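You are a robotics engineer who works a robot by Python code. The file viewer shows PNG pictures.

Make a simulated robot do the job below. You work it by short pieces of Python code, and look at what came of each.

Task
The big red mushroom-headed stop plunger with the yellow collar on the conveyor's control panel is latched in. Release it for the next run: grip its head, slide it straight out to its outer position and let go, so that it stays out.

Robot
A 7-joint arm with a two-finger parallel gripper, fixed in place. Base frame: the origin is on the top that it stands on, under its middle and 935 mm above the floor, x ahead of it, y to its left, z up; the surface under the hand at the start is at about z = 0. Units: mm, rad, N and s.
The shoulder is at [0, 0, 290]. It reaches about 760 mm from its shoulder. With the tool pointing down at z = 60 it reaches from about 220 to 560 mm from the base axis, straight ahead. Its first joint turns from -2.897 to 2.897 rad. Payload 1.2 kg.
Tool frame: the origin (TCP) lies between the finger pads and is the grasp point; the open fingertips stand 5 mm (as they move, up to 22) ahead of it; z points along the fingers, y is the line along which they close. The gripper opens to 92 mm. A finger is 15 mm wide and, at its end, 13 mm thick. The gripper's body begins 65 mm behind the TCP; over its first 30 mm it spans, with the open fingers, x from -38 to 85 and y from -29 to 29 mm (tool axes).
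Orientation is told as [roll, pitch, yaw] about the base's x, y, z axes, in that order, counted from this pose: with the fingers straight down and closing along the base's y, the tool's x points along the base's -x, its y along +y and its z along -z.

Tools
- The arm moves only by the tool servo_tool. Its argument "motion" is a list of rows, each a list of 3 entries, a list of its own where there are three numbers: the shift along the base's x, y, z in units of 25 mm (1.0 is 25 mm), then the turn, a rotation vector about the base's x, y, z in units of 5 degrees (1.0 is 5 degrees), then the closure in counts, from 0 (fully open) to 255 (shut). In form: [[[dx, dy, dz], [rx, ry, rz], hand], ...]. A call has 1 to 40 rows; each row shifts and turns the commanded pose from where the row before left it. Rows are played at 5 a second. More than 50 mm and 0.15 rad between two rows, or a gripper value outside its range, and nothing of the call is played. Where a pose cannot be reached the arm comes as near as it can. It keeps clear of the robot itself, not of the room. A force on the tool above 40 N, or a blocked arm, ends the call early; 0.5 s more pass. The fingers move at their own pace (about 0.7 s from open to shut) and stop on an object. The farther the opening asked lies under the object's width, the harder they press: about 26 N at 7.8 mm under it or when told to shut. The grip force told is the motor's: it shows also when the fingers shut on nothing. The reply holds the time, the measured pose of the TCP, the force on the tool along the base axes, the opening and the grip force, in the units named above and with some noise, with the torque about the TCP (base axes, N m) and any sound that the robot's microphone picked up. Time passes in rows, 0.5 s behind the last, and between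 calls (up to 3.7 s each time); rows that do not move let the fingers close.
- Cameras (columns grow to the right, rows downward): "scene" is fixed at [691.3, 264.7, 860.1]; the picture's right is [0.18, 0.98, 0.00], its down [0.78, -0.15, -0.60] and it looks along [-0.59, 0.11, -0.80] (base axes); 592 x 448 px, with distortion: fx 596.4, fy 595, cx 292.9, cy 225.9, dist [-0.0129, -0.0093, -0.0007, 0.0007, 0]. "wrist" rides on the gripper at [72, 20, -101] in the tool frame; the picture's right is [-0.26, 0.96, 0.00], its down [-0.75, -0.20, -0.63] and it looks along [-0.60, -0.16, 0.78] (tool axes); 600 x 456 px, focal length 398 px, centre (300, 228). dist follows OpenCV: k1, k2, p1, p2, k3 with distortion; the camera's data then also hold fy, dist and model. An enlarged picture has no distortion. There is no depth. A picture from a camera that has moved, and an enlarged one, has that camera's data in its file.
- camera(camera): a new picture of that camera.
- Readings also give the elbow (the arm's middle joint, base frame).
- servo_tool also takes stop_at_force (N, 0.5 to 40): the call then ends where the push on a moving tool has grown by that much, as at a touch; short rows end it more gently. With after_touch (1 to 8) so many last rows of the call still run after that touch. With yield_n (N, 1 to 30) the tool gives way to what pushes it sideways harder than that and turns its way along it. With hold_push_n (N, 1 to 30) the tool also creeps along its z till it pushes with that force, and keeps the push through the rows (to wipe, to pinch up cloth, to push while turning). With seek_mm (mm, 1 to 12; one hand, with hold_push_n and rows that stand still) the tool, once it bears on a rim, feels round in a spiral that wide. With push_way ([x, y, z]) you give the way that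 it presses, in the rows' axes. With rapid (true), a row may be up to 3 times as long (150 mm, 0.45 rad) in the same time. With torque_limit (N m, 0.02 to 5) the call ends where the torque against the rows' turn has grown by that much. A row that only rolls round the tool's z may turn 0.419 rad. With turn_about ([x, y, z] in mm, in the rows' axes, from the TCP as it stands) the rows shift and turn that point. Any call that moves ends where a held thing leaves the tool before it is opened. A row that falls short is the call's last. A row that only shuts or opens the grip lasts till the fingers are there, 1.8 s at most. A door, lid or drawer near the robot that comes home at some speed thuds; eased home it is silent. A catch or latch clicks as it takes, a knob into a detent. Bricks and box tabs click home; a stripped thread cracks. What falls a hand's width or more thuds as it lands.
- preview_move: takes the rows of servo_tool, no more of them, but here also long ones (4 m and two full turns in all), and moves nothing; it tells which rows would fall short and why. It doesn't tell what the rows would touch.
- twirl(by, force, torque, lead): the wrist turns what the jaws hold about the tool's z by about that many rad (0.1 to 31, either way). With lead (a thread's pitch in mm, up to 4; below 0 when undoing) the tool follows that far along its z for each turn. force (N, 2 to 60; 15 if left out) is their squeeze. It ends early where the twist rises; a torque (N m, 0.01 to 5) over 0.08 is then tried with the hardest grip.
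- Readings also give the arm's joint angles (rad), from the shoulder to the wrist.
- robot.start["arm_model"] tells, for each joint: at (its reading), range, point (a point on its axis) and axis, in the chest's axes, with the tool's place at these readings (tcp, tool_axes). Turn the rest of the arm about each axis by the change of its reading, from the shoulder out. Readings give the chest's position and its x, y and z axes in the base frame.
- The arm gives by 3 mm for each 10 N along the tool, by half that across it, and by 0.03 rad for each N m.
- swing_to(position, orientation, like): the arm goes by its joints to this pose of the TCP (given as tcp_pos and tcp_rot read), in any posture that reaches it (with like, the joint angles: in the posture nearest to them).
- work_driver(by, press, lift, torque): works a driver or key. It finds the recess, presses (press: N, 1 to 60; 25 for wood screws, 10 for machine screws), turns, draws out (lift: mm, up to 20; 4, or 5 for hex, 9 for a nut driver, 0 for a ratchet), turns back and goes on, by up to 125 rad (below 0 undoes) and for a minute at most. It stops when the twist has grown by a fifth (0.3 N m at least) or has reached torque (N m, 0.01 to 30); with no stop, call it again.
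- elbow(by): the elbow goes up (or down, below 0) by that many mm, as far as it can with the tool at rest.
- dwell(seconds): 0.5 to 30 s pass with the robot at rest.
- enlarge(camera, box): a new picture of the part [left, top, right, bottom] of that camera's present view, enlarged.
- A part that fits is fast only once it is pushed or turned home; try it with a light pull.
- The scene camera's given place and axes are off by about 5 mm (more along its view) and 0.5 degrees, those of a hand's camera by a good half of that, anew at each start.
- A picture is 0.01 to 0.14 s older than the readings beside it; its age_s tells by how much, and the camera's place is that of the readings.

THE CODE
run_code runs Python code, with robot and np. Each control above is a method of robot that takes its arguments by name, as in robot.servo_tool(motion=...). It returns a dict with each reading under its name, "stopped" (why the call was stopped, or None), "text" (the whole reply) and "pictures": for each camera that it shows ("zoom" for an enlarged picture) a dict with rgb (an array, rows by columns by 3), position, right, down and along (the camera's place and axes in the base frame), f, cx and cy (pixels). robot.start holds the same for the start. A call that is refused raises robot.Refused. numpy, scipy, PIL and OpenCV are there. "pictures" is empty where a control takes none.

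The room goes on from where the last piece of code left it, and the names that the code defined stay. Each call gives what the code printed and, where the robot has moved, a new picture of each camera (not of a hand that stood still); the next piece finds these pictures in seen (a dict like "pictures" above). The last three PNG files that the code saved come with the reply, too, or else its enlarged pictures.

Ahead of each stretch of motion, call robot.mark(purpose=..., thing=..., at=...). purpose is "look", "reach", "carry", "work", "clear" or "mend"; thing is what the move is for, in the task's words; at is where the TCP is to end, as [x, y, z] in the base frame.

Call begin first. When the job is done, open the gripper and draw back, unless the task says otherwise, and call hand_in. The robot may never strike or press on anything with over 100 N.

Request:
begin()

```text
The code runs in /workdir/runs/start0.
time: 0.0
tcp_pos: [284.0, 139.3, 396.3]
tcp_rot: [0.0, 0.001, 0.001]
force: [-0.7, -0.1, 0.0]
moment: [-0.02, -0.02, -0.05]
finger_gap: 92.0
gripper_force: 0.0
joint angles: [-0.454, 0.051, -0.002, 1.576, -0.002, 1.517, 0.454]
elbow: [39.5, 19.4, 580.1]
chest position: [-0.2, 0.1, 290.1]
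chest axes: [[1.0, -0.0004, 0.0], [0.0004, 1.0, 0.0], [0.0, 0.0, 1.0]]
at 0 s; pictures: scene, wrist
```

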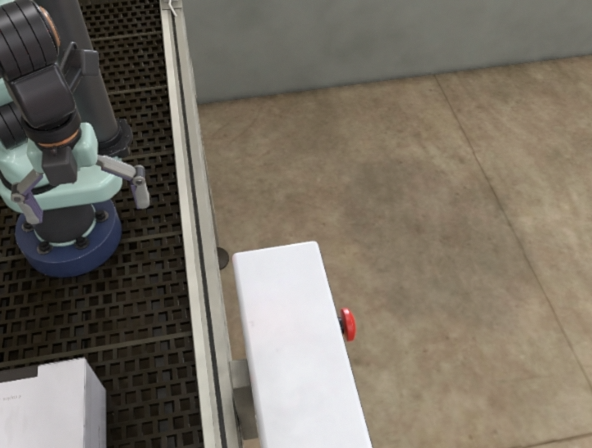

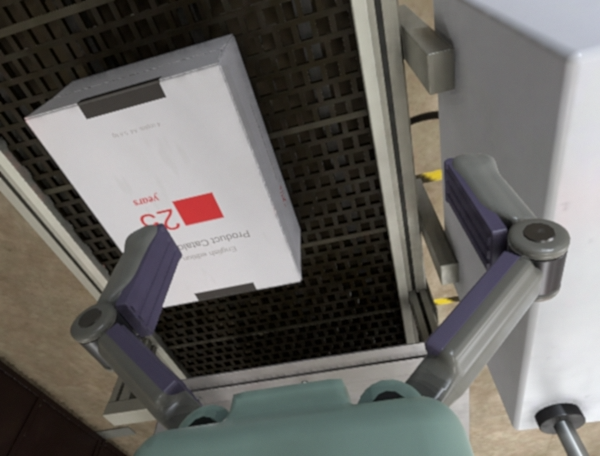

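```python
print(robot.start.keys())
print(robot.start["text"])
print(robot.start["arm_model"])
for k,v in robot.start["pictures"].items():
    print(k,{a:b for a,b in v.items() if a!='rgb'})
r=robot.enlarge(camera="scene", box=[300,285,400,360])
print(r["text"])
r2=robot.enlarge(camera="scene", box=[190,220,420,448])
```

```text
dict_keys(['stopped', 'text', 'time', 'tcp_pos', 'tcp_rot', 'force', 'moment', 'finger_gap', 'gripper_force', 'joint angles', 'elbow', 'chest position', 'chest axes', 'pictures', 'arm_model'])
time: 0.0
tcp_pos: [284.0, 139.3, 396.3]
tcp_rot: [0.0, 0.001, 0.001]
force: [-0.7, -0.1, 0.0]
moment: [-0.02, -0.02, -0.05]
finger_gap: 92.0
gripper_force: 0.0
joint angles: [-0.454, 0.051, -0.002, 1.576, -0.002, 1.517, 0.454]
elbow: [39.5, 19.4, 580.1]
chest position: [-0.2, 0.1, 290.1]
chest axes: [[1.0, -0.0004, 0.0], [0.0004, 1.0, 0.0], [0.0, 0.0, 1.0]]
{'at': [-0.45466, 0.05044, -0.00227, 1.57516, -0.0014, 1.51599, 0.45396], 'range': [[-2.86234, 2.86234], [-1.46608, 2.05949], [-2.56563, 2.56563], [0.03491, 2.56563], [-1.46608, 1.46608], [-2.00713, 2.00713], [-3.00197, 3.00197]], 'point': [[0.0, 0.0, -100.0], [0.0, 0.0, 0.0], [3.9, 1.9, 86.9], [40.1, 19.5, 288.2], [235.5, 114.5, 306.3], [284.0, 138.1, 303.3], [284.0, 138.1, 233.3]], 'axis': [[0.0, 0.0, -1.0], [-0.4391, 0.8984, 0.0], [0.0453, 0.0221, 0.9987], [-0.4371, 0.8994, -0.0001], [-0.0492, -0.024, -0.9985], [-0.4383, 0.8988, 0.0], [0.0001, 0.0, -1.0]], 'slides': [False, False, False, False, False, False, False], 'tcp': [284.0, 138.1, 107.3], 'tool_axes': [[-1.0, 0.0003, -0.0001], [0.0003, 1.0, 0.0], [0.0001, 0.0, -1.0]]}
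scene {'position': array([691.3, 264.7, 860.1]), 'right': array([0.1838, 0.983 , 0.    ]), 'down': array([ 0.784 , -0.1466, -0.6031]), 'along': array([-0.5929,  0.1109, -0.7976]), 'f': 596.4, 'cx': 292.9, 'cy': 225.9, 'fy': 595.0, 'dist': array([-0.0129, -0.0093, -0.0007,  0.0007,  0.    ]), 'model': 'radial', 'age_s': 0.053}
wrist {'position': array([213. , 158.6, 498.2]), 'right': array([2.614e-01, 9.652e-01, 2.000e-04]), 'down': array([ 0.754 , -0.2043,  0.6244]), 'along': array([ 0.6027, -0.1631, -0.7812]), 'f': 398.3, 'cx': 300.0, 'cy': 228.0, 'age_s': 0.027}
5.91 times; it has an f, cx and cy of its own
at 0 s; pictures: 002_zoom.png, 003_zoom.png
```

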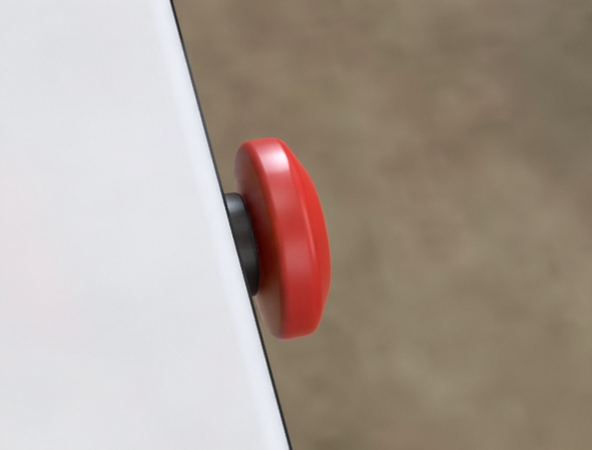

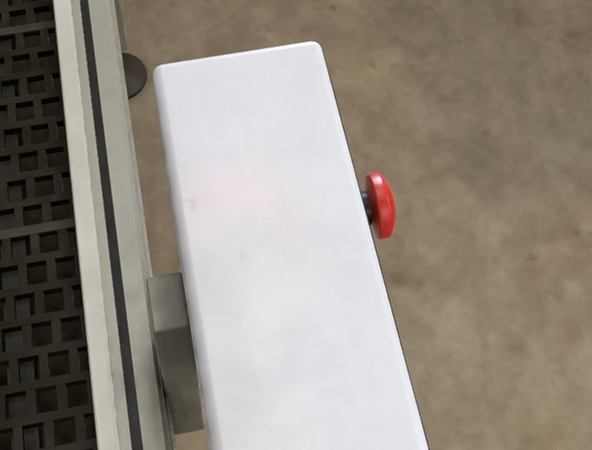

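```python
r=robot.enlarge(camera="wrist", box=[380,0,600,170])
r2=robot.enlarge(camera="wrist", box=[400,290,600,456])
r3=robot.enlarge(camera="scene", box=[215,225,335,315])
for x in (r,r2,r3): print({a:b for a,b in x["pictures"]["zoom"].items() if a!='rgb'}, x["pictures"]["zoom"]["rgb"].shape)
```

```text
{'position': array([213. , 158.6, 498.2]), 'right': array([2.614e-01, 9.652e-01, 2.000e-04]), 'down': array([ 0.754 , -0.2043,  0.6244]), 'along': array([ 0.6027, -0.1631, -0.7812]), 'f': 1068.4, 'cx': -204.7, 'cy': 611.6, 'age_s': 0.027} (456, 600, 3)
{'position': array([213. , 158.6, 498.2]), 'right': array([2.614e-01, 9.652e-01, 2.000e-04]), 'down': array([ 0.754 , -0.2043,  0.6244]), 'along': array([ 0.6027, -0.1631, -0.7812]), 'f': 1094.1, 'cx': -224.1, 'cy': -170.3, 'age_s': 0.027} (456, 600, 3)
{'position': array([691.3, 264.7, 860.1]), 'right': array([0.1838, 0.983 , 0.    ]), 'down': array([ 0.784 , -0.1466, -0.6031]), 'along': array([-0.5929,  0.1109, -0.7976]), 'f': 2940.8, 'cx': 384.5, 'cy': 6.9, 'age_s': 0.053} (450, 592, 3)
at 0 s; pictures: 004_zoom.png, 005_zoom.png, 006_zoom.png
```

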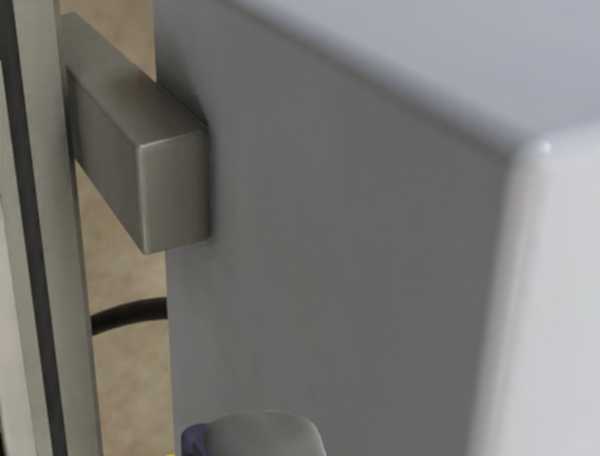

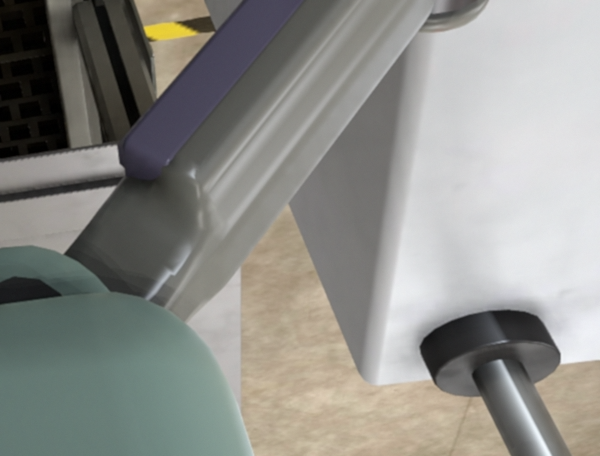

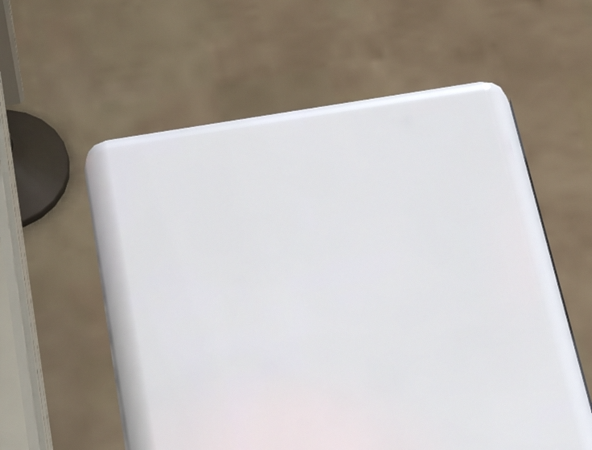

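```python
def ray(c,u,v):
    d=c['along']+c['right']*(u-c['cx'])/c['f']+c['down']*(v-c['cy'])/c.get('fy',c['f'])
    return np.array(c['position'],float), d/np.linalg.norm(d)
def tri(*rs):
    A=np.zeros((3,3));b=np.zeros(3)
    for p,d in rs:
        M=np.eye(3)-np.outer(d,d);A+=M;b+=M@p
    x=np.linalg.solve(A,b)
    return x,[np.linalg.norm(np.cross(x-p,d)) for p,d in rs]
def hit(r,ax,val):
    p,d=r; return p+d*(val-p[ax])/d[ax]
def proj(c,P):
    q=np.array(P)-c['position'];z=q@c['along']
    return np.array([c['cx']+c['f']*(q@c['right'])/z,c['cy']+c.get('fy',c['f'])*(q@c['down'])/z])
w1=r["pictures"]["zoom"];w2=r2["pictures"]["zoom"];s3=r3["pictures"]["zoom"]
S=robot.start["pictures"]["scene"];W=robot.start["pictures"]["wrist"]
C,e=tri(ray(w1,537,152),ray(s3,99,150));print(C,e)
zt=C[2]
for uv in [(490,88),(592,412),(510,99),(135,448)]: print(uv,hit(ray(s3,*uv),2,zt))
for uv in [(372,447),(260,447),(340,323)]: print(uv,hit(ray(S,*uv),2,zt))
print('far corner',hit(ray(w2,372,380),2,zt),'post',hit(ray(w2,490,345),2,zt))
for z in (zt-20,zt-50,zt-80,zt-110,zt-140,zt-170,zt-200):
    a=hit(ray(S,345.5,308.3),2,z);b=hit(ray(S,350.5,341),2,z)
    print(z,a.round(1),b.round(1),np.linalg.norm(a-b), hit(ray(S,348,324.5),2,z).round(1))
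```

```text
[301.1713889  271.24108171 297.5945546 ] [np.float64(1.015281374346678), np.float64(1.0152813743466857)]
(490, 88) [301.19171805 362.88370958 297.5945546 ]
(592, 412) [389.86698435 366.93658499 297.5945546 ]
(510, 99) [305.15103882 366.84035073 297.5945546 ]
(135, 448) [380.36028044 268.19162205 297.5945546 ]
(372, 447) [538.69166679 367.54238549 297.5945546 ]
(260, 447) [519.68854243 265.90978894 297.5945546 ]
(340, 323) [408.52167831 368.03723275 297.5945546 ]
far corner [695.94422855 270.28361379 297.5945546 ] post [677.83450511 311.28098933 297.5945546 ]
277.59455460390785 [381.8 381.9 277.6] [421.5 377.8 277.6] 39.8676903066385 [401.8 379.8 277.6]
247.59455460390785 [365.9 387.9 247.6] [407.6 383.6 247.6] 41.92094271595432 [386.9 385.8 247.6]
217.59455460390785 [350.  394.  217.6] [393.7 389.4 217.6] 43.97419512527026 [372.  391.7 217.6]
187.59455460390785 [334.  400.  187.6] [379.8 395.2 187.6] 46.02744753458614 [357.1 397.6 187.6]
157.59455460390785 [318.1 406.1 157.6] [365.9 401.1 157.6] 48.08069994390202 [342.2 403.6 157.6]
127.59455460390785 [302.1 412.1 127.6] [352.  406.9 127.6] 50.1339523532179 [327.3 409.5 127.6]
97.59455460390785 [286.2 418.1  97.6] [338.1 412.7  97.6] 52.187204762533845 [312.4 415.4  97.6]
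at 0 s; pictures: none, as the robot has not moved
```

```python
from scipy.spatial.transform import Rotation as Rot
from scipy.optimize import least_squares
am=robot.start["arm_model"]
q0=np.array(am['at']);rng=np.array(am['range']);PT=np.array(am['point']);AX=np.array(am['axis']);AX/=np.linalg.norm(AX,axis=1)[:,None]
CH=np.array([0,0,290.])
R0=np.diag([-1.,1,-1])
def fk(q):
    R=np.eye(3);t=np.zeros(3);pts=[]
    for i in range(7):
        pts.append(R@PT[i]+t+CH)
        Ri=Rot.from_rotvec(AX[i]*(q[i]-q0[i])).as_matrix()
        t=t+R@(PT[i]-Ri@PT[i]);R=R@Ri
    return R@np.array(am['tcp'])+t+CH,R@np.array(am['tool_axes']).T,np.array(pts)
def ori(a,b):
    a,b=np.radians([a,b])
    z=np.array([np.cos(a)*np.cos(b),-np.sin(a),-np.cos(a)*np.sin(b)]);y=np.array([np.sin(b),0,np.cos(b)])
    return np.column_stack([np.cross(y,z),y,z])
def ik(p,R,qi):
    def f(q):
        pp,RR,_=fk(q)
        return np.r_[pp-p,300*Rot.from_matrix(RR@R.T).as_rotvec(),0.5*(q-qi)]
    s=least_squares(f,np.clip(qi,rng[:,0]+.02,rng[:,1]-.02),bounds=(rng[:,0]+.01,rng[:,1]-.01))
    return s.x,np.linalg.norm(s.fun[:6])
print('box bottom', hit(ray(w1,167,300),1,268), hit(ray(w2,290,205),1,268))
for H in ([385,386,250],[370,392,218],[345,403,160]):
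  for a in (15,25,32):
    for b in (10,30,45,60):
        R=ori(a,b);out=[]
        for dy in (0,25):
            q,e=ik(np.array(H)+[0,dy,0],R,np.array([-1,.6,0,1,0,1.5,2]))
            out.append((q.round(2).tolist(),round(e,1)))
        print(H,a,b,out)
```

```text
box bottom [436.12158087 268.          44.53263097] [701.61570648 268.         216.73566334]
[385, 386, 250] 15 10 [([-1.55, 1.2, -0.68, 1.2, 0.95, 0.53, 2.44], np.float64(0.0)), ([-1.54, 1.3, -0.76, 1.01, 0.92, 0.66, 2.4], np.float64(0.0))]
[385, 386, 250] 15 30 [([-1.46, 1.04, -0.61, 1.14, 0.77, 0.74, 2.27], np.float64(0.0)), ([-1.46, 1.15, -0.7, 0.95, 0.72, 0.88, 2.28], np.float64(0.0))]
[385, 386, 250] 15 45 [([-1.37, 1.01, -0.6, 1.01, 0.58, 0.99, 2.21], np.float64(0.0)), ([-1.35, 1.12, -0.69, 0.8, 0.49, 1.14, 2.26], np.float64(0.0))]
[385, 386, 250] 15 60 [([-1.22, 1.03, -0.57, 0.77, 0.33, 1.3, 2.24], np.float64(0.0)), ([-1.14, 1.18, -0.61, 0.43, 0.17, 1.5, 2.39], np.float64(0.0))]
[385, 386, 250] 25 10 [([-1.53, 1.41, -0.95, 0.9, 0.9, 0.95, 2.4], np.float64(0.0)), ([-1.49, 1.52, -1.15, 0.69, 0.7, 1.17, 2.5], np.float64(0.0))]
[385, 386, 250] 25 30 [([-1.47, 1.26, -0.89, 0.86, 0.66, 1.13, 2.31], np.float64(0.0)), ([-1.4, 1.36, -1.02, 0.61, 0.47, 1.32, 2.45], np.float64(0.0))]
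[385, 386, 250] 25 45 [([-1.35, 1.21, -0.86, 0.71, 0.4, 1.35, 2.33], np.float64(0.0)), ([-1.17, 1.35, -0.9, 0.22, 0.0, 1.63, 2.68], np.float64(0.9))]
[385, 386, 250] 25 60 [([-1.08, 1.29, -0.7, 0.21, 0.0, 1.73, 2.53], np.float64(2.4)), ([-1.1, 1.29, -0.7, 0.21, -0.0, 1.71, 2.55], np.float64(20.1))]
[385, 386, 250] 32 10 [([-1.48, 1.54, -1.24, 0.7, 0.64, 1.3, 2.55], np.float64(0.0)), ([-1.33, 1.59, -1.4, 0.35, 0.25, 1.55, 2.87], np.float64(0.0))]
[385, 386, 250] 32 30 [([-1.4, 1.39, -1.1, 0.62, 0.42, 1.42, 2.48], np.float64(0.0)), ([-1.23, 1.45, -1.15, 0.21, -0.0, 1.65, 2.86], np.float64(5.8))]
[385, 386, 250] 32 45 [([-1.16, 1.37, -0.96, 0.22, 0.01, 1.72, 2.67], np.float64(0.2)), ([-1.18, 1.38, -0.95, 0.21, -0.0, 1.7, 2.69], np.float64(18.7))]
[385, 386, 250] 32 60 [([-1.09, 1.31, -0.77, 0.21, -0.0, 1.8, 2.53], np.float64(18.3)), ([-1.12, 1.32, -0.77, 0.21, -0.0, 1.78, 2.55], np.float64(36.3))]
[370, 392, 218] 15 10 [([-1.58, 1.27, -0.66, 1.19, 0.96, 0.55, 2.5], np.float64(0.0)), ([-1.57, 1.37, -0.75, 0.99, 0.94, 0.69, 2.45], np.float64(0.0))]
[370, 392, 218] 15 30 [([-1.49, 1.09, -0.57, 1.17, 0.78, 0.71, 2.34], np.float64(0.0)), ([-1.49, 1.2, -0.65, 0.98, 0.74, 0.85, 2.33], np.float64(0.0))]
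[370, 392, 218] 15 45 [([-1.39, 1.03, -0.54, 1.06, 0.62, 0.93, 2.26], np.float64(0.0)), ([-1.39, 1.14, -0.63, 0.86, 0.55, 1.07, 2.29], np.float64(0.0))]
[370, 392, 218] 15 60 [([-1.25, 1.04, -0.51, 0.87, 0.4, 1.21, 2.25], np.float64(0.0)), ([-1.22, 1.17, -0.57, 0.61, 0.29, 1.37, 2.35], np.float64(0.0))]
[370, 392, 218] 25 10 [([-1.56, 1.47, -0.94, 0.89, 0.9, 0.98, 2.46], np.float64(0.0)), ([-1.51, 1.58, -1.15, 0.67, 0.69, 1.21, 2.57], np.float64(0.0))]
[370, 392, 218] 25 30 [([-1.5, 1.3, -0.84, 0.88, 0.69, 1.1, 2.36], np.float64(0.0)), ([-1.44, 1.41, -0.99, 0.64, 0.51, 1.3, 2.48], np.float64(0.0))]
[370, 392, 218] 25 45 [([-1.39, 1.24, -0.8, 0.77, 0.47, 1.29, 2.35], np.float64(0.0)), ([-1.29, 1.36, -0.89, 0.42, 0.23, 1.51, 2.55], np.float64(0.0))]
[370, 392, 218] 25 60 [([-1.2, 1.26, -0.71, 0.47, 0.18, 1.58, 2.43], np.float64(0.0)), ([-1.13, 1.35, -0.68, 0.21, -0.0, 1.7, 2.61], np.float64(13.6))]
[370, 392, 218] 32 10 [([-1.5, 1.6, -1.23, 0.69, 0.63, 1.33, 2.62], np.float64(0.0)), ([-1.34, 1.64, -1.39, 0.3, 0.19, 1.59, 2.98], np.float64(0.0))]
[370, 392, 218] 32 30 [([-1.44, 1.43, -1.06, 0.65, 0.46, 1.4, 2.51], np.float64(0.0)), ([-1.26, 1.51, -1.13, 0.21, 0.0, 1.66, 2.92], np.float64(3.9))]
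[370, 392, 218] 32 45 [([-1.29, 1.38, -0.95, 0.45, 0.21, 1.59, 2.55], np.float64(0.0)), ([-1.2, 1.43, -0.93, 0.21, -0.0, 1.7, 2.76], np.float64(14.7))]
[370, 392, 218] 32 60 [([-1.12, 1.37, -0.75, 0.21, -0.0, 1.78, 2.59], np.float64(12.0)), ([-1.14, 1.37, -0.74, 0.21, -0.0, 1.77, 2.61], np.float64(30.4))]
[345, 403, 160] 15 10 [([-1.62, 1.43, -0.65, 1.11, 0.98, 0.63, 2.59], np.float64(0.0)), ([-1.6, 1.53, -0.77, 0.89, 0.94, 0.8, 2.55], np.float64(0.0))]
[345, 403, 160] 15 30 [([-1.52, 1.21, -0.52, 1.16, 0.8, 0.7, 2.46], np.float64(0.0)), ([-1.52, 1.31, -0.61, 0.96, 0.77, 0.84, 2.44], np.float64(0.0))]
[345, 403, 160] 15 45 [([-1.42, 1.12, -0.46, 1.1, 0.65, 0.85, 2.36], np.float64(0.0)), ([-1.42, 1.22, -0.54, 0.9, 0.6, 1.0, 2.38], np.float64(0.0))]
[345, 403, 160] 15 60 [([-1.29, 1.1, -0.41, 0.97, 0.47, 1.08, 2.32], np.float64(0.0)), ([-1.28, 1.21, -0.49, 0.73, 0.39, 1.23, 2.37], np.float64(0.0))]
[345, 403, 160] 25 10 [([-1.59, 1.63, -0.98, 0.8, 0.84, 1.1, 2.59], np.float64(0.0)), ([-1.52, 1.72, -1.21, 0.56, 0.57, 1.34, 2.77], np.float64(0.0))]
[345, 403, 160] 25 30 [([-1.53, 1.41, -0.79, 0.86, 0.71, 1.11, 2.46], np.float64(0.0)), ([-1.47, 1.52, -0.95, 0.6, 0.51, 1.32, 2.6], np.float64(0.0))]
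[345, 403, 160] 25 45 [([-1.43, 1.32, -0.72, 0.8, 0.53, 1.23, 2.42], np.float64(0.0)), ([-1.36, 1.44, -0.83, 0.48, 0.31, 1.45, 2.59], np.float64(0.0))]
[345, 403, 160] 25 60 [([-1.28, 1.3, -0.64, 0.62, 0.3, 1.44, 2.43], np.float64(0.0)), ([-1.17, 1.45, -0.66, 0.21, -0.0, 1.66, 2.71], np.float64(7.3))]
[345, 403, 160] 32 10 [([-1.51, 1.72, -1.25, 0.58, 0.52, 1.44, 2.81], np.float64(0.0)), ([-1.35, 1.76, -1.38, 0.21, 0.3, 1.65, 2.99], np.float64(8.3))]
[345, 403, 160] 32 30 [([-1.47, 1.54, -1.02, 0.61, 0.46, 1.42, 2.63], np.float64(0.0)), ([-1.3, 1.61, -1.1, 0.21, 0.05, 1.65, 2.99], np.float64(6.2))]
[345, 403, 160] 32 45 [([-1.35, 1.46, -0.89, 0.5, 0.28, 1.54, 2.6], np.float64(0.0)), ([-1.25, 1.53, -0.9, 0.21, -0.0, 1.68, 2.87], np.float64(12.9))]
[345, 403, 160] 32 60 [([-1.16, 1.47, -0.71, 0.21, -0.0, 1.75, 2.7], np.float64(6.3)), ([-1.18, 1.47, -0.71, 0.21, -0.0, 1.73, 2.72], np.float64(25.2))]
at 0 s; pictures: none, as the robot has not moved
```

```python
def Rof(rd): return Rot.from_euler('xyz',rd['tcp_rot']).as_matrix()@R0
def rows_from(poses,hands,p,R):
    rows=[]
    for (pp,RR),h in zip(poses,hands):
        rows.append([((pp-p)/25).tolist(),(np.degrees(Rot.from_matrix(RR@R.T).as_rotvec())/5).tolist(),int(round(h))])
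        p,R=pp,RR
    return rows
def ease(n):
    t=np.arange(1,n+1)/n
    return 0.35*t+0.65*(t*t*(3-2*t))
def bez(P,s):
    P=[np.array(x,float) for x in P]
    while len(P)>1: P=[a*(1-s)+b*s for a,b in zip(P,P[1:])]
    return P[0]
def slerp(Ra,Rb,s): return Rot.from_rotvec(Rot.from_matrix(Rb@Ra.T).as_rotvec()*s).as_matrix()@Ra
hp=[[x,y,z] for x in(-12,12) for y,z in[(46,8),(-46,8),(62,8),(-62,8),(75,-35),(-75,-35),(45,-70),(-45,-70)]]+[[x,y,z] for x in(-38,85) for y in(-35,35) for z in(-65,-95)]+[[x,y,z] for x in(-50,100) for y in(-50,50) for z in(-125,-200)]
hp=np.array(hp,float)
def boxdist(P):
    lo=np.array([297,266,-50]);hi=np.array([700,370,300])
    return np.linalg.norm(np.maximum(np.maximum(lo-P,P-hi),0),axis=1).min()
pc=np.array(robot.start['tcp_pos'],float);Rc=Rof(robot.start)
Rg=ori(22,35);H=np.array([370,392,218.])
P1=H-105*Rg[:,2]+[0,4,0];print(P1,np.degrees(Rot.from_matrix(Rg@Rc.T).magnitude()))
n=22
poses=[(bez([pc,[265,290,410],[250,425,365],P1],s),slerp(Rc,Rg,s)) for s in ease(n)]
q=q0.copy()
for p,R in poses:
    q,e=ik(p,R,q);print(p.round(0),round(boxdist(p+hp@R.T)),q.round(2),round(e,1))
rows=rows_from(poses,[0]*n,pc,Rc)
print(max(np.linalg.norm(r_[0])*25 for r_ in rows),max(np.radians(np.linalg.norm(r_[1])*5) for r_ in rows))
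print(robot.preview_move(motion=rows)['text'])
```

```text
[290.25202226 435.33369231 273.84013517] 112.87747873899549
[283. 148. 397.] 106 [-0.47  0.05  0.02  1.58  0.03  1.49  0.49] 0.0
[281. 160. 398.] 102 [-0.51  0.04  0.03  1.58  0.08  1.46  0.53] 0.0
[280. 175. 398.] 98 [-0.55  0.04  0.05  1.59  0.16  1.43  0.57] 0.0
[277. 193. 399.] 96 [-0.6   0.04  0.08  1.59  0.26  1.38  0.61] 0.0
[275. 212. 398.] 96 [-0.66  0.05  0.11  1.58  0.37  1.32  0.66] 0.0
[273. 233. 397.] 95 [-0.73  0.07  0.14  1.57  0.5   1.26  0.71] 0.0
[271. 255. 395.] 94 [-0.8   0.1   0.16  1.56  0.63  1.19  0.77] 0.0
[269. 277. 392.] 92 [-0.88  0.15  0.18  1.53  0.76  1.12  0.84] 0.0
[267. 299. 387.] 83 [-0.97  0.21  0.18  1.49  0.88  1.04  0.91] 0.0
[266. 320. 381.] 78 [-1.06  0.27  0.18  1.44  1.    0.97  0.98] 0.0
[265. 340. 374.] 73 [-1.14  0.35  0.16  1.38  1.1   0.9   1.06] 0.0
[265. 359. 366.] 68 [-1.21  0.44  0.14  1.3   1.19  0.85  1.13] 0.0
[265. 375. 357.] 62 [-1.28  0.54  0.1   1.21  1.28  0.81  1.19] 0.0
[267. 390. 347.] 57 [-1.34  0.64  0.05  1.11  1.35  0.78  1.25] 0.0
[269. 402. 337.] 53 [-1.4   0.75 -0.02  0.98  1.41  0.78  1.28] 0.0
[271. 413. 326.] 53 [-1.45  0.87 -0.13  0.85  1.46  0.83  1.31] 0.0
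[275. 421. 315.] 55 [-1.51  1.01 -0.34  0.71  1.46  0.97  1.33] 0.0
[278. 426. 305.] 57 [-1.55  1.13 -0.6   0.63  1.37  1.18  1.44] 0.0
[282. 430. 295.] 58 [-1.57  1.22 -0.79  0.59  1.26  1.34  1.58] 0.0
[285. 433. 286.] 56 [-1.56  1.28 -0.9   0.54  1.16  1.44  1.71] 0.0
[288. 435. 279.] 54 [-1.55  1.33 -0.98  0.5   1.08  1.51  1.82] 0.0
[290. 435. 274.] 52 [-1.53  1.36 -1.03  0.47  1.03  1.55  1.91] 0.0
22.443694849923247 0.11841224074202082
would fall short: row 15, 16, 17, 18, 19, 20, 21, 22 (row 15: the arm would meet the robot's body; short by 8.0 mm and 0.052 rad; no clear posture reaches the last pose from here; it does with the tool turned by [0.157, 0.0, 0.209] rad about the base axes)
at 0 s; pictures: scene, wrist
```

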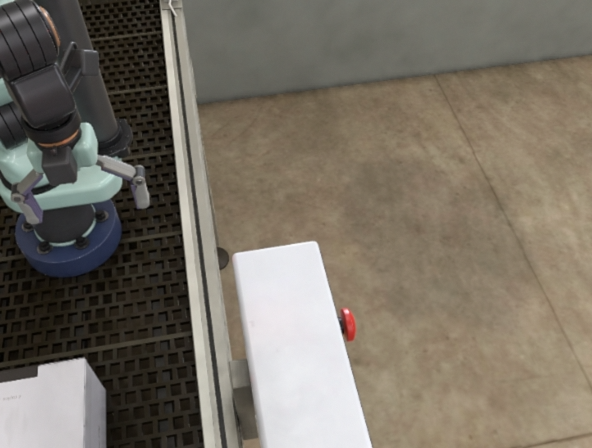

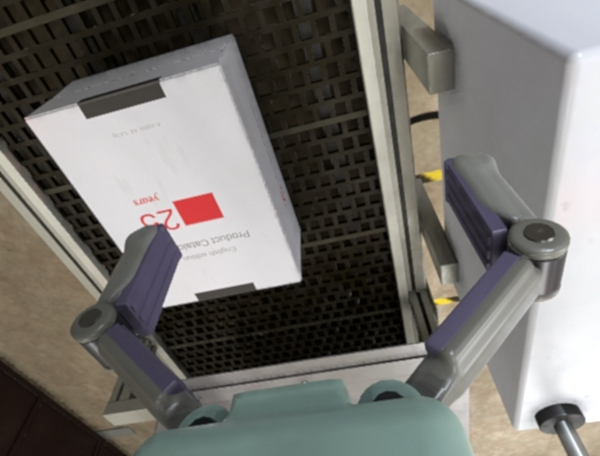

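```python
def plan(a,b,back,H,dy=4,n=22):
    Rg=ori(a,b);P1=H-back*Rg[:,2]+[0,dy,0]
    poses=[(bez([pc,[265,290,410],[P1[0]-25,P1[1]-10,max(365,P1[2]+40)],P1],s),slerp(Rc,Rg,s)) for s in ease(n)]
    G=H-8*Rg[:,2]
    poses+=[(P1+(G-P1)*s,Rg) for s in (.25,.5,.75,1)]
    poses+=[(G+[0,d,0],Rg) for d in (8,16,24)]
    return poses
for a in (8,12,16,20,24):
    for b in (0,20,35,50,65,80):
        ps=plan(a,b,90,H)
        t=robot.preview_move(motion=rows_from(ps,[0]*len(ps),pc,Rc))['text']
        print(a,b,t[:230])
```

```text
8 0 would fall short: row 17, 18, 19, 20, 21, 22 (row 17: the arm would meet the robot's body; short by 7.0 mm and 0.035 rad; no clear posture reaches the last pose from here; it does with the tool turned by [0.035, 0.262, 0.0] rad ab
8 20 would fall short: row 21, 22 (row 21: the arm would meet the robot's body; short by 7.0 mm and 0.035 rad; another posture of the arm reaches the last pose)
8 35 every row is in reach
8 50 every row is in reach
8 65 every row is in reach
8 80 would fall short: row 17, 18, 19, 21 (row 17: the arm is stretched; short by 6.0 mm and 0.035 rad; no clear posture reaches the last pose from here; it does with the tool turned by [0.175, -0.192, 0.052] rad about the base axes)
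12 0 would fall short: row 17, 18, 19, 20, 21, 22 (row 17: the arm would meet the robot's body; short by 16.0 mm and 0.087 rad; no clear posture reaches the last pose from here; it does with the tool turned by [0.052, 0.262, 0.0] rad a
12 20 would fall short: row 19, 20, 21, 22 (row 19: the arm would meet the robot's body; short by 6.0 mm and 0.035 rad; another posture of the arm reaches the last pose)
12 35 would fall short: row 22 (row 22: the arm would meet the robot's body; short by 3.0 mm and 0.017 rad; another posture of the arm reaches the last pose)
12 50 would fall short: row 22 (row 22: the arm would meet the robot's body; short by 5.0 mm and 0.035 rad; another posture of the arm reaches the last pose)
12 65 every row is in reach
12 80 would fall short: row 16, 17, 18, 19, 21 (row 16: the arm is stretched; short by 14.0 mm and 0.087 rad; no clear posture reaches the last pose from here; it does with the tool turned by [0.524, 0.0, 0.087] rad about the base axes)
16 0 would fall short: row 16, 17, 18, 19, 20, 21, 22 (row 16: the arm would meet the robot's body; short by 8.0 mm and 0.052 rad; no clear posture reaches the last pose from here; it does with the tool turned by [0.07, 0.244, 0.0] rad
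16 20 would fall short: row 18, 19, 20, 21, 22 (row 18: the arm would meet the robot's body; short by 12.0 mm and 0.07 rad; another posture of the arm reaches the last pose)
16 35 would fall short: row 19, 20, 21, 22 (row 19: the arm would meet the robot's body; short by 12.0 mm and 0.07 rad; another posture of the arm reaches the last pose)
16 50 would fall short: row 16, 18, 19, 20, 21 (row 16: the arm would meet the robot's body; short by 7.0 mm and 0.052 rad; another posture of the arm reaches the last pose)
16 65 would fall short: row 22 (row 22: the arm is stretched; short by 5.0 mm and 0.035 rad; another posture of the arm reaches the last pose)
16 80 would fall short: row 15, 16, 17, 18, 20 (row 15: the arm is stretched; short by 16.0 mm and 0.087 rad; no clear posture reaches the last pose from here; it does with the tool turned by [0.524, 0.0, 0.087] rad about the base axes)
20 0 would fall short: row 16, 17, 18, 19, 20, 21, 22 (row 16: the arm would meet the robot's body; short by 18.0 mm and 0.122 rad; no clear posture reaches the last pose from here; it does with the tool turned by [0.087, 0.244, 0.0] r
20 20 would fall short: row 17, 18, 19, 20, 21, 22 (row 17: the arm would meet the robot's body; short by 16.0 mm and 0.105 rad; another posture of the arm reaches the last pose)
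20 35 would fall short: row 16, 17, 18, 19, 20, 21 (row 16: the arm would meet the robot's body; short by 6.0 mm and 0.052 rad; another posture of the arm reaches the last pose)
20 50 would fall short: row 14, 15, 16, 17, 18 (row 14: the arm would meet the robot's body; short by 4.0 mm and 0.035 rad; another posture of the arm reaches the last pose)
20 65 would fall short: row 18, 19, 20, 22 (row 18: the arm is stretched; short by 7.0 mm and 0.035 rad; no clear posture reaches the last pose from here; it does with the tool turned by [0.14, -0.175, 0.14] rad about the base axes)
20 80 would fall short: row 14, 15, 16, 17, 18, 19, 21 (row 14: the arm is stretched; short by 9.0 mm and 0.052 rad; no clear posture reaches the last pose from here; it does with the tool turned by [0.349, -0.349, 0.192] rad about the 
24 0 would fall short: row 15, 16, 17, 18, 19, 20, 21, 22 (row 15: the arm would meet the robot's body; short by 10.0 mm and 0.07 rad; no clear posture reaches the last pose from here; it does with the tool turned by [0.07, 0.175, 0.19
24 20 would fall short: row 16, 17, 18, 19, 20, 21, 22 (row 16: the arm would meet the robot's body; short by 15.0 mm and 0.105 rad; no clear posture reaches the last pose from here; it does with the tool turned by [0.14, 0.175, 0.157] 
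24 35 would fall short: row 15, 16, 17, 19, 20, 21, 22 (row 15: the arm would meet the robot's body; short by 14.0 mm and 0.087 rad; another posture of the arm reaches the last pose)
24 50 would fall short: row 13, 14, 15, 16, 17, 18 (row 13: the arm would meet the robot's body; short by 8.0 mm and 0.052 rad; another posture of the arm reaches the last pose)
24 65 would fall short: row 17, 18, 19, 20, 22 (row 17: the arm is stretched; short by 15.0 mm and 0.087 rad; no clear posture reaches the last pose from here; it does with the tool turned by [0.471, 0.0, 0.227] rad about the base axes)
24 80 would fall short: row 13, 14, 15, 16, 17, 18, 19, 21 (row 13: joint 6 at its end (1 is at the shoulder); short by 5.0 mm and 0.017 rad; no clear posture reaches the last pose from here; it does with the tool turned by [0.332, -0.3
at 0 s; pictures: scene, wrist
```

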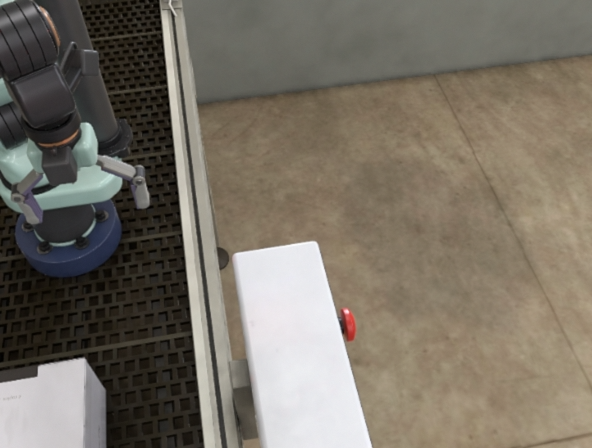

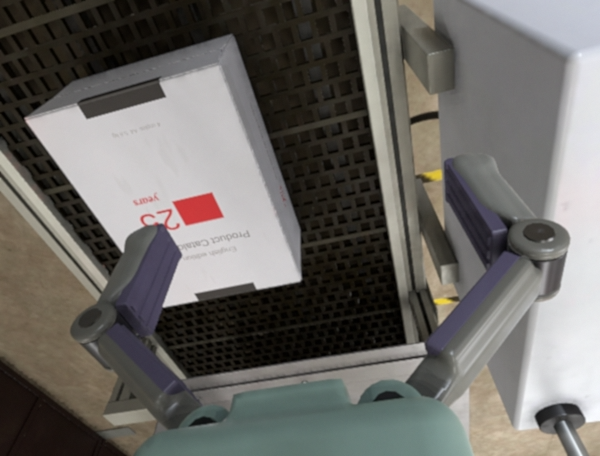

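```python
def plan2(a1,b1,P1,a2,b2,H,n=20):
    Ra=ori(a1,b1);Rg=ori(a2,b2);P1=np.array(P1,float)
    poses=[(bez([pc,[272,280,405],[P1[0]-25,P1[1]-8,375],P1],s),slerp(Rc,Ra,s)) for s in ease(n)]
    G=H-8*Rg[:,2]
    poses+=[(P1+(G-P1)*s,slerp(Ra,Rg,s)) for s in np.arange(1,9)/8]
    poses+=[(G+[0,d,0],Rg) for d in (8,16,24)]
    return poses
for a1,b1,P1 in [(10,45,[297,412,290]),(12,45,[297,412,290]),(14,45,[300,412,285]),(12,40,[297,412,283])]:
    for a2,b2 in [(20,45),(24,40),(24,30)]:
        ps=plan2(a1,b1,P1,a2,b2,H)
        t=robot.preview_move(motion=rows_from(ps,[0]*len(ps),pc,Rc))['text']
        print(a1,b1,P1,a2,b2,t[:160],[round(boxdist(p+hp@R.T)) for p,R in ps[8:]])
R=ori(12,45);p=np.array([297,412,290.])
cam=dict(position=p+R@[72,20,-101],right=R@[-.26,.96,0],down=R@[-.75,-.2,-.63],along=R@[-.6,-.16,.78],f=398,cx=300,cy=228)
for HH in ([385,386,250],[370,392,218],[345,403,160],[300,368,298],[500,368,200]): print(HH,proj(cam,HH))
```

```text
10 45 [297, 412, 290] 20 45 every row is in reach [75, 69, 63, 56, 49, 43, 39, 39, 39, 40, 38, 34, 28, 24, 22, 20, 17, 15, 13, 11, 19, 27, 35]
10 45 [297, 412, 290] 24 40 would fall short: row 26, 27, 28, 29, 30, 31 (row 26: the arm would meet the robot's body; short by 11.0 mm and 0.035 rad; another posture of the arm reaches th [75, 69, 63, 56, 49, 43, 39, 39, 39, 40, 38, 34, 29, 24, 22, 20, 17, 15, 13, 11, 19, 27, 35]
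10 45 [297, 412, 290] 24 30 would fall short: row 27, 28, 29, 30, 31 (row 27: the arm would meet the robot's body; short by 12.0 mm and 0.052 rad; no clear posture reaches the last pose fr [75, 69, 63, 56, 49, 43, 39, 39, 39, 40, 38, 34, 29, 24, 22, 19, 17, 15, 13, 11, 19, 27, 35]
12 45 [297, 412, 290] 20 45 would fall short: row 20 (row 20: the arm would meet the robot's body; short by 5.0 mm and 0.035 rad; another posture of the arm reaches the last pose) [76, 70, 63, 56, 49, 44, 40, 39, 39, 40, 38, 34, 28, 24, 22, 20, 17, 15, 13, 11, 19, 27, 35]
12 45 [297, 412, 290] 24 40 would fall short: row 20, 26, 29 (row 20: the arm would meet the robot's body; short by 5.0 mm and 0.035 rad; another posture of the arm reaches the last pose) [76, 70, 63, 56, 49, 44, 40, 39, 39, 40, 38, 34, 29, 24, 22, 20, 17, 15, 13, 11, 19, 27, 35]
12 45 [297, 412, 290] 24 30 would fall short: row 20, 28, 29, 30, 31 (row 20: the arm would meet the robot's body; short by 5.0 mm and 0.035 rad; no clear posture reaches the last pose fro [76, 70, 63, 56, 49, 44, 40, 39, 39, 40, 38, 34, 29, 24, 22, 19, 17, 15, 13, 11, 19, 27, 35]
14 45 [300, 412, 285] 20 45 would fall short: row 18, 19, 20 (row 18: the arm would meet the robot's body; short by 5.0 mm and 0.035 rad; another posture of the arm reaches the last pose) [75, 69, 62, 55, 47, 41, 37, 37, 37, 38, 35, 32, 27, 24, 22, 20, 17, 15, 13, 11, 19, 27, 35]
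14 45 [300, 412, 285] 24 40 would fall short: row 18, 19, 20 (row 18: the arm would meet the robot's body; short by 5.0 mm and 0.035 rad; another posture of the arm reaches the last pose) [75, 69, 62, 55, 47, 41, 37, 37, 37, 38, 35, 32, 27, 24, 22, 20, 17, 15, 13, 11, 19, 27, 35]
14 45 [300, 412, 285] 24 30 would fall short: row 18, 19, 20, 30, 31 (row 18: the arm would meet the robot's body; short by 5.0 mm and 0.035 rad; no clear posture reaches the last pose fro [75, 69, 62, 55, 47, 41, 37, 37, 37, 38, 35, 32, 27, 24, 22, 19, 17, 15, 13, 11, 19, 27, 35]
12 40 [297, 412, 283] 20 45 every row is in reach [74, 67, 60, 53, 46, 40, 37, 37, 37, 38, 36, 32, 27, 24, 22, 20, 17, 15, 13, 11, 19, 27, 35]
12 40 [297, 412, 283] 24 40 would fall short: row 25, 26, 27, 28, 29, 30, 31 (row 25: the arm would meet the robot's body; short by 4.0 mm and 0.017 rad; another posture of the arm reaches [74, 67, 60, 53, 46, 40, 37, 37, 37, 38, 36, 32, 27, 24, 22, 20, 18, 15, 13, 11, 19, 27, 35]
12 40 [297, 412, 283] 24 30 would fall short: row 23, 24, 25, 26, 28, 29, 30, 31 (row 23: the arm would meet the robot's body; short by 4.0 mm and 0.017 rad; no clear posture reaches the l [74, 67, 60, 53, 46, 40, 37, 37, 37, 38, 36, 32, 27, 24, 22, 19, 17, 15, 13, 11, 19, 27, 35]
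[385, 386, 250] [368.33673406  93.36240559]
[370, 392, 218] [299.50162925  86.82086547]
[345, 403, 160] [191.01965995  73.85237535]
[300, 368, 298] [347.27523602 284.7769547 ]
[500, 368, 200] [409.28211984   5.65083011]
at 0 s; pictures: scene, wrist
```

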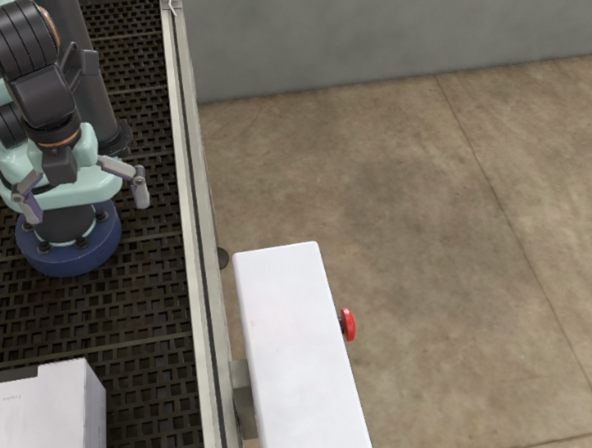

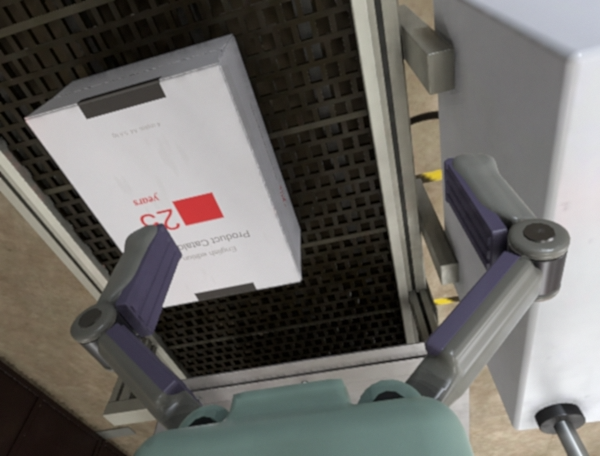

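```python
ps=plan2(10,45,[297,412,290],20,45,H)[:20]
rows=rows_from(ps,[0]*20,pc,Rc)
robot.mark(purpose="reach",thing="red mushroom-headed stop plunger",at=[297,412,290])
m1=robot.servo_tool(motion=rows)
print(m1['text'])
pc,Rc=ps[-1]
print(np.degrees(Rot.from_matrix(Rof(m1)@Rc.T).as_rotvec()))
```

```text
time: 4.7
tcp_pos: [298.0, 410.6, 291.0]
tcp_rot: [0.797, -0.125, -1.697]
force: [-0.3, -0.4, 0.4]
moment: [0.02, 0.01, -0.01]
finger_gap: 92.0
gripper_force: 0.0
joint angles: [-1.34, 0.874, -0.014, 0.942, 1.344, 0.75, 1.737]
elbow: [54.2, 235.4, 452.3]
joints allow a turn about the tool's z of: [1.222, 0.0]
chest position: [-0.2, 0.1, 290.1]
chest axes: [[1.0, 0.0, 0.0], [0.0, 1.0, 0.0], [0.0, 0.0, 1.0]]
[-0.13610899 -0.20909839 -0.09587502]
at 5 s; pictures: scene, wrist
```

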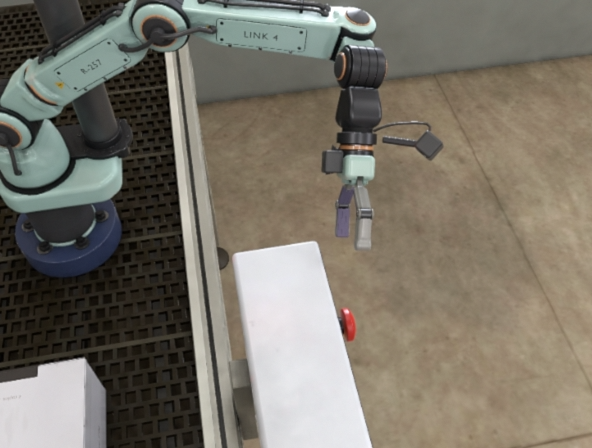

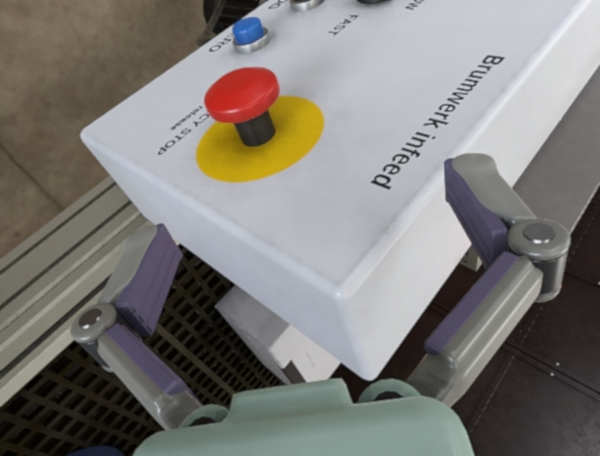

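```python
Wz=robot.enlarge(camera="wrist", box=[150,50,340,195])["pictures"]["zoom"]
Sz=robot.enlarge(camera="scene", box=[300,285,400,360])["pictures"]["zoom"]
Sh=robot.enlarge(camera="scene", box=[280,130,450,260])["pictures"]["zoom"]
W1=m1['pictures']['wrist'] if m1['pictures'] else seen['wrist']
for x in (Wz,Sz,Sh,W1): print({a:b for a,b in x.items() if a!='rgb'}, x["rgb"].shape)
```

```text
{'position': array([250.3, 500.2, 366.3]), 'right': array([ 0.648 , -0.2572,  0.7169]), 'down': array([-0.6749, -0.6303,  0.3839]), 'along': array([ 0.3531, -0.7326, -0.582 ]), 'f': 1252.6, 'cx': 473.0, 'cy': 559.8, 'age_s': 0.025} (456, 600, 3)
{'position': array([691.3, 264.7, 860.1]), 'right': array([0.1838, 0.983 , 0.    ]), 'down': array([ 0.784 , -0.1466, -0.6031]), 'along': array([-0.5929,  0.1109, -0.7976]), 'f': 3527.5, 'cx': -41.9, 'cy': -348.1, 'age_s': 0.05} (450, 592, 3)
{'position': array([691.3, 264.7, 860.1]), 'right': array([0.1838, 0.983 , 0.    ]), 'down': array([ 0.784 , -0.1466, -0.6031]), 'along': array([-0.5929,  0.1109, -0.7976]), 'f': 2059.9, 'cx': 46.7, 'cy': 332.0, 'age_s': 0.05} (450, 592, 3)
{'position': array([250.3, 500.2, 366.3]), 'right': array([ 0.648 , -0.2572,  0.7169]), 'down': array([-0.6749, -0.6303,  0.3839]), 'along': array([ 0.3531, -0.7326, -0.582 ]), 'f': 398.3, 'cx': 300.0, 'cy': 228.0, 'age_s': 0.025} (456, 600, 3)
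at 5 s; pictures: 055_zoom.png, 056_zoom.png, 057_zoom.png
```

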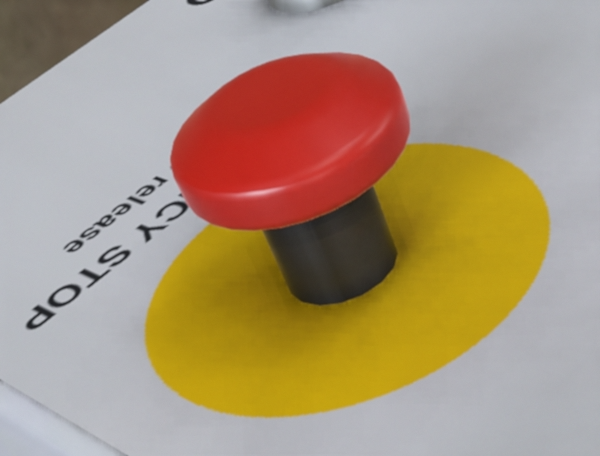

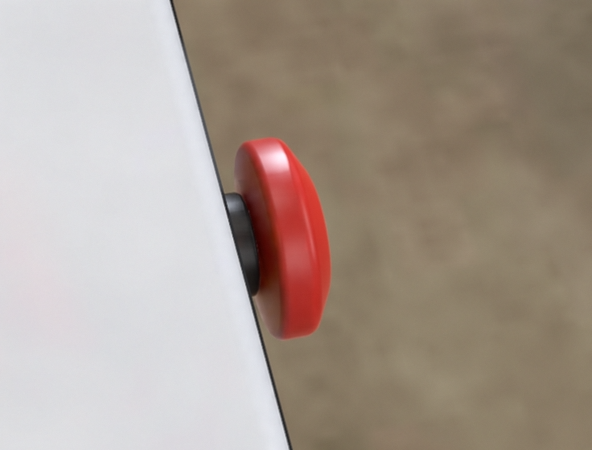

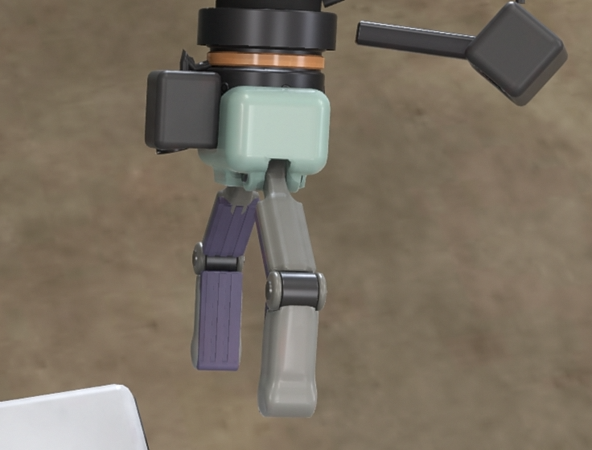

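```python
import cv2
from PIL import Image
def redc(c):
    im=c['rgb'].astype(float);m=((im[...,0]>1.7*im[...,1])&(im[...,0]>1.6*im[...,2])&(im[...,0]>70)).astype(np.uint8)
    m=cv2.morphologyEx(m,cv2.MORPH_OPEN,np.ones((3,3)))
    cs,_=cv2.findContours(m,cv2.RETR_EXTERNAL,cv2.CHAIN_APPROX_NONE);c_=max(cs,key=cv2.contourArea)
    return cv2.convexHull(c_)[:,0,:].astype(float)
def projs(c,P):
    q=np.array(P)-c['position'];z=q@c['along']
    return np.column_stack([c['cx']+c['f']*(q@c['right'])/z,c['cy']+c.get('fy',c['f'])*(q@c['down'])/z])
th=np.linspace(0,2*np.pi,120,endpoint=False)
def circ(C,r,n=np.array([0,1.,0])):
    n=n/np.linalg.norm(n);u=np.cross(n,[0,0,1.]);u/=np.linalg.norm(u);v=np.cross(u,n)
    return C+r*(np.outer(np.cos(th),u)+np.outer(np.sin(th),v))
def head(x):
    C=x[:3];r_,t,d=x[3:6];Y=np.array([0,1.,0])
    return np.vstack([circ(C-Y*t/2,r_-1),circ(C-Y*(t/2-1),r_),circ(C+Y*(t/2-1),r_),circ(C+Y*t/2,r_-1),circ(C+Y*(t/2+d*.7),r_*.55),circ(C+Y*(t/2+d),r_*.15)])
D=np.column_stack([np.cos(th),np.sin(th)])[::3]
def fit_head(cams,x0):
    hs=[redc(c) for c in cams]
    def f(x):
        return np.concatenate([((projs(c,head(x))@D.T).max(0)-(h@D.T).max(0))*np.linalg.norm(x[:3]-c['position'])/c['f'] for c,h in zip(cams,hs)])
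    s=least_squares(f,x0);return s.x,np.sqrt(np.mean(s.fun**2))
print(tri(ray(Wz,291,146),ray(Sz,280,238)))
xh,e=fit_head([Wz,Sz],np.array([360,396,190,22,8,4.]));print('head',xh.round(1),e)
# collar
im=Wz['rgb'].astype(float);m=((im[...,0]>2.2*im[...,2])&(im[...,1]>1.9*im[...,2])&(im[...,1]>0.6*im[...,0])&(im[...,0]>110)).astype(np.uint8)
cs,_=cv2.findContours(m,cv2.RETR_EXTERNAL,cv2.CHAIN_APPROX_NONE);c_=max(cs,key=cv2.contourArea)[:,0,:].astype(float)
hull=cv2.convexHull(c_.astype(np.int32));keep=np.array([cv2.pointPolygonTest(hull,(float(a),float(b)),True)<1.5 for a,b in c_]);c_=c_[keep]
def fc(x,free):
    n=np.array([x[3],1,x[4]]) if free else np.array([0,1.,0]);n=n/np.linalg.norm(n);C=np.array([x[0],368,x[1]]);o=[]
    for u,v in c_[::4]:
        p,d=ray(Wz,u,v);P=p+d*((C-p)@n)/(d@n);o.append(np.linalg.norm(P-C)-x[2])
    return np.array(o)
s=least_squares(fc,[360,190,38,0,0],args=(False,),loss='soft_l1',f_scale=.2);print('collar',s.x.round(2),np.median(abs(s.fun)))
for nm,uv in dict(topnear=(342,293),botnear=(82,134),topfar=(590,0),botfar=(280,0),blue=(251,42),backtop=(368,378)).items(): print(nm,hit(ray(W1,*uv),1,368).round(1))
print('corner',tri(ray(W1,342,293),ray(s3,497,90)))
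print('corner back',tri(ray(W1,368,376),ray(s3,99,150),ray(w1,537,152)))
outs=[]
for c in (Wz,Sz):
    im=c['rgb'].copy()
    for u,v in projs(c,head(xh)): cv2.circle(im,(int(u),int(v)),1,(0,255,0),-1)
    outs.append(im[:450])
Image.fromarray(np.hstack(outs)).save('fit.png')
# check the scene camera against the fingers
Rm=Rof(m1);pm=np.array(m1['tcp_pos'])
print('tips in scene zoom',projs(Sh,[pm+Rm@[0,46,5],pm+Rm@[0,-46,5],pm+Rm@[0,59,5]]))
print('tips in wrist',projs(W1,[pm+Rm@[x,y,5] for y in (46,-46) for x in (-7.5,7.5)]))
```

```text
(array([356.6083762 , 395.19685049, 188.44466532]), [np.float64(1.7479869343914087), np.float64(1.747986934391373)])
head [356.6 395.5 188.3  21.    7.4   6.9] 0.8278173691438877
collar [355.13 189.53  39.78   0.     0.  ] 0.11528081728235406
topnear [298.  368.  298.3]
botnear [297.4 368.   48.5]
topfar [536.7 368.  300.1]
botfar [510.7 368.   57.7]
blue [441.6 368.   90.1]
backtop [277.6 368.  325.2]
corner (array([300.0498906 , 364.35876083, 295.8797131 ]), [np.float64(0.7804032961536813), np.float64(0.7804032961538361)])
corner back (array([299.9932321 , 271.55888712, 295.59269124]), [np.float64(1.8160887016414742), np.float64(1.220009608197704), np.float64(2.086616065089802)])
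tips in scene zoom [[287.16289152 407.57120409]
 [225.23042347 367.0063665 ]
 [297.31380514 414.21990024]]
tips in wrist [[445.13358186 192.08142952]
 [443.04087057 151.25299542]
 [181.16785444 248.26450828]
 [161.3515752  215.90013202]]
at 5 s; pictures: fit.png
```

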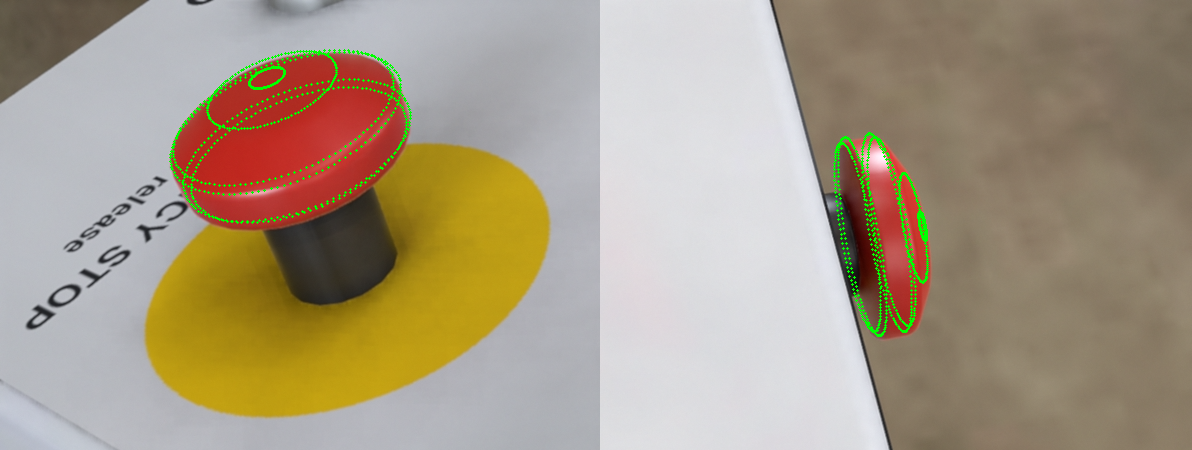

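```python
H=np.array([355.8,394.6,188.8])
def plan3(a,b,n=12):
    Rg=ori(a,b);G=H-3*Rg[:,2]
    return [(bez([pc,pc+(G-45*Rg[:,2]-pc)*.5,G-45*Rg[:,2],G],s),slerp(Rc,Rg,min(1,s*1.15))) for s in ease(n)]
for a in (15,18,20,22):
    for b in (40,45,50,55):
        ps=plan3(a,b);G,Rg=ps[-1]
        ps2=ps+[(G+[0,d,0],Rg) for d in (8,16,24,32)]
        t=robot.preview_move(motion=rows_from(ps2,[0]*len(ps2),pc,Rc))['text']
        print(a,b,t[:110],min(round(boxdist(p+hp@R.T)) for p,R in ps),round(boxdist(G+hp[16:]@Rg.T)))
```

```text
15 40 every row is in reach 5 5
15 45 every row is in reach 5 5
15 50 every row is in reach 5 5
15 55 every row is in reach 5 5
18 40 would fall short: row 16 (row 16: the arm would meet the robot's body; short by 8.0 mm and 0.0 rad; another po 9 9
18 45 every row is in reach 9 9
18 50 every row is in reach 9 9
18 55 every row is in reach 9 9
20 40 would fall short: row 15 (row 15: the arm would meet the robot's body; short by 8.0 mm and 0.0 rad; no clear p 12 12
20 45 every row is in reach 12 12
20 50 every row is in reach 12 12
20 55 every row is in reach 12 12
22 40 would fall short: row 7, 8, 14, 15, 16 (row 7: the arm would meet the robot's body; short by 3.0 mm and 0.0 ra 12 15
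22 45 would fall short: row 7, 8, 14 (row 7: the arm would meet the robot's body; short by 9.0 mm and 0.017 rad; ano 12 15
22 50 would fall short: row 6, 7, 8, 14 (row 6: the arm would meet the robot's body; short by 9.0 mm and 0.017 rad;  12 15
22 55 would fall short: row 5, 6, 7, 8 (row 5: the arm would meet the robot's body; short by 8.0 mm and 0.017 rad; a 12 15
at 5 s; pictures: scene, wrist
```

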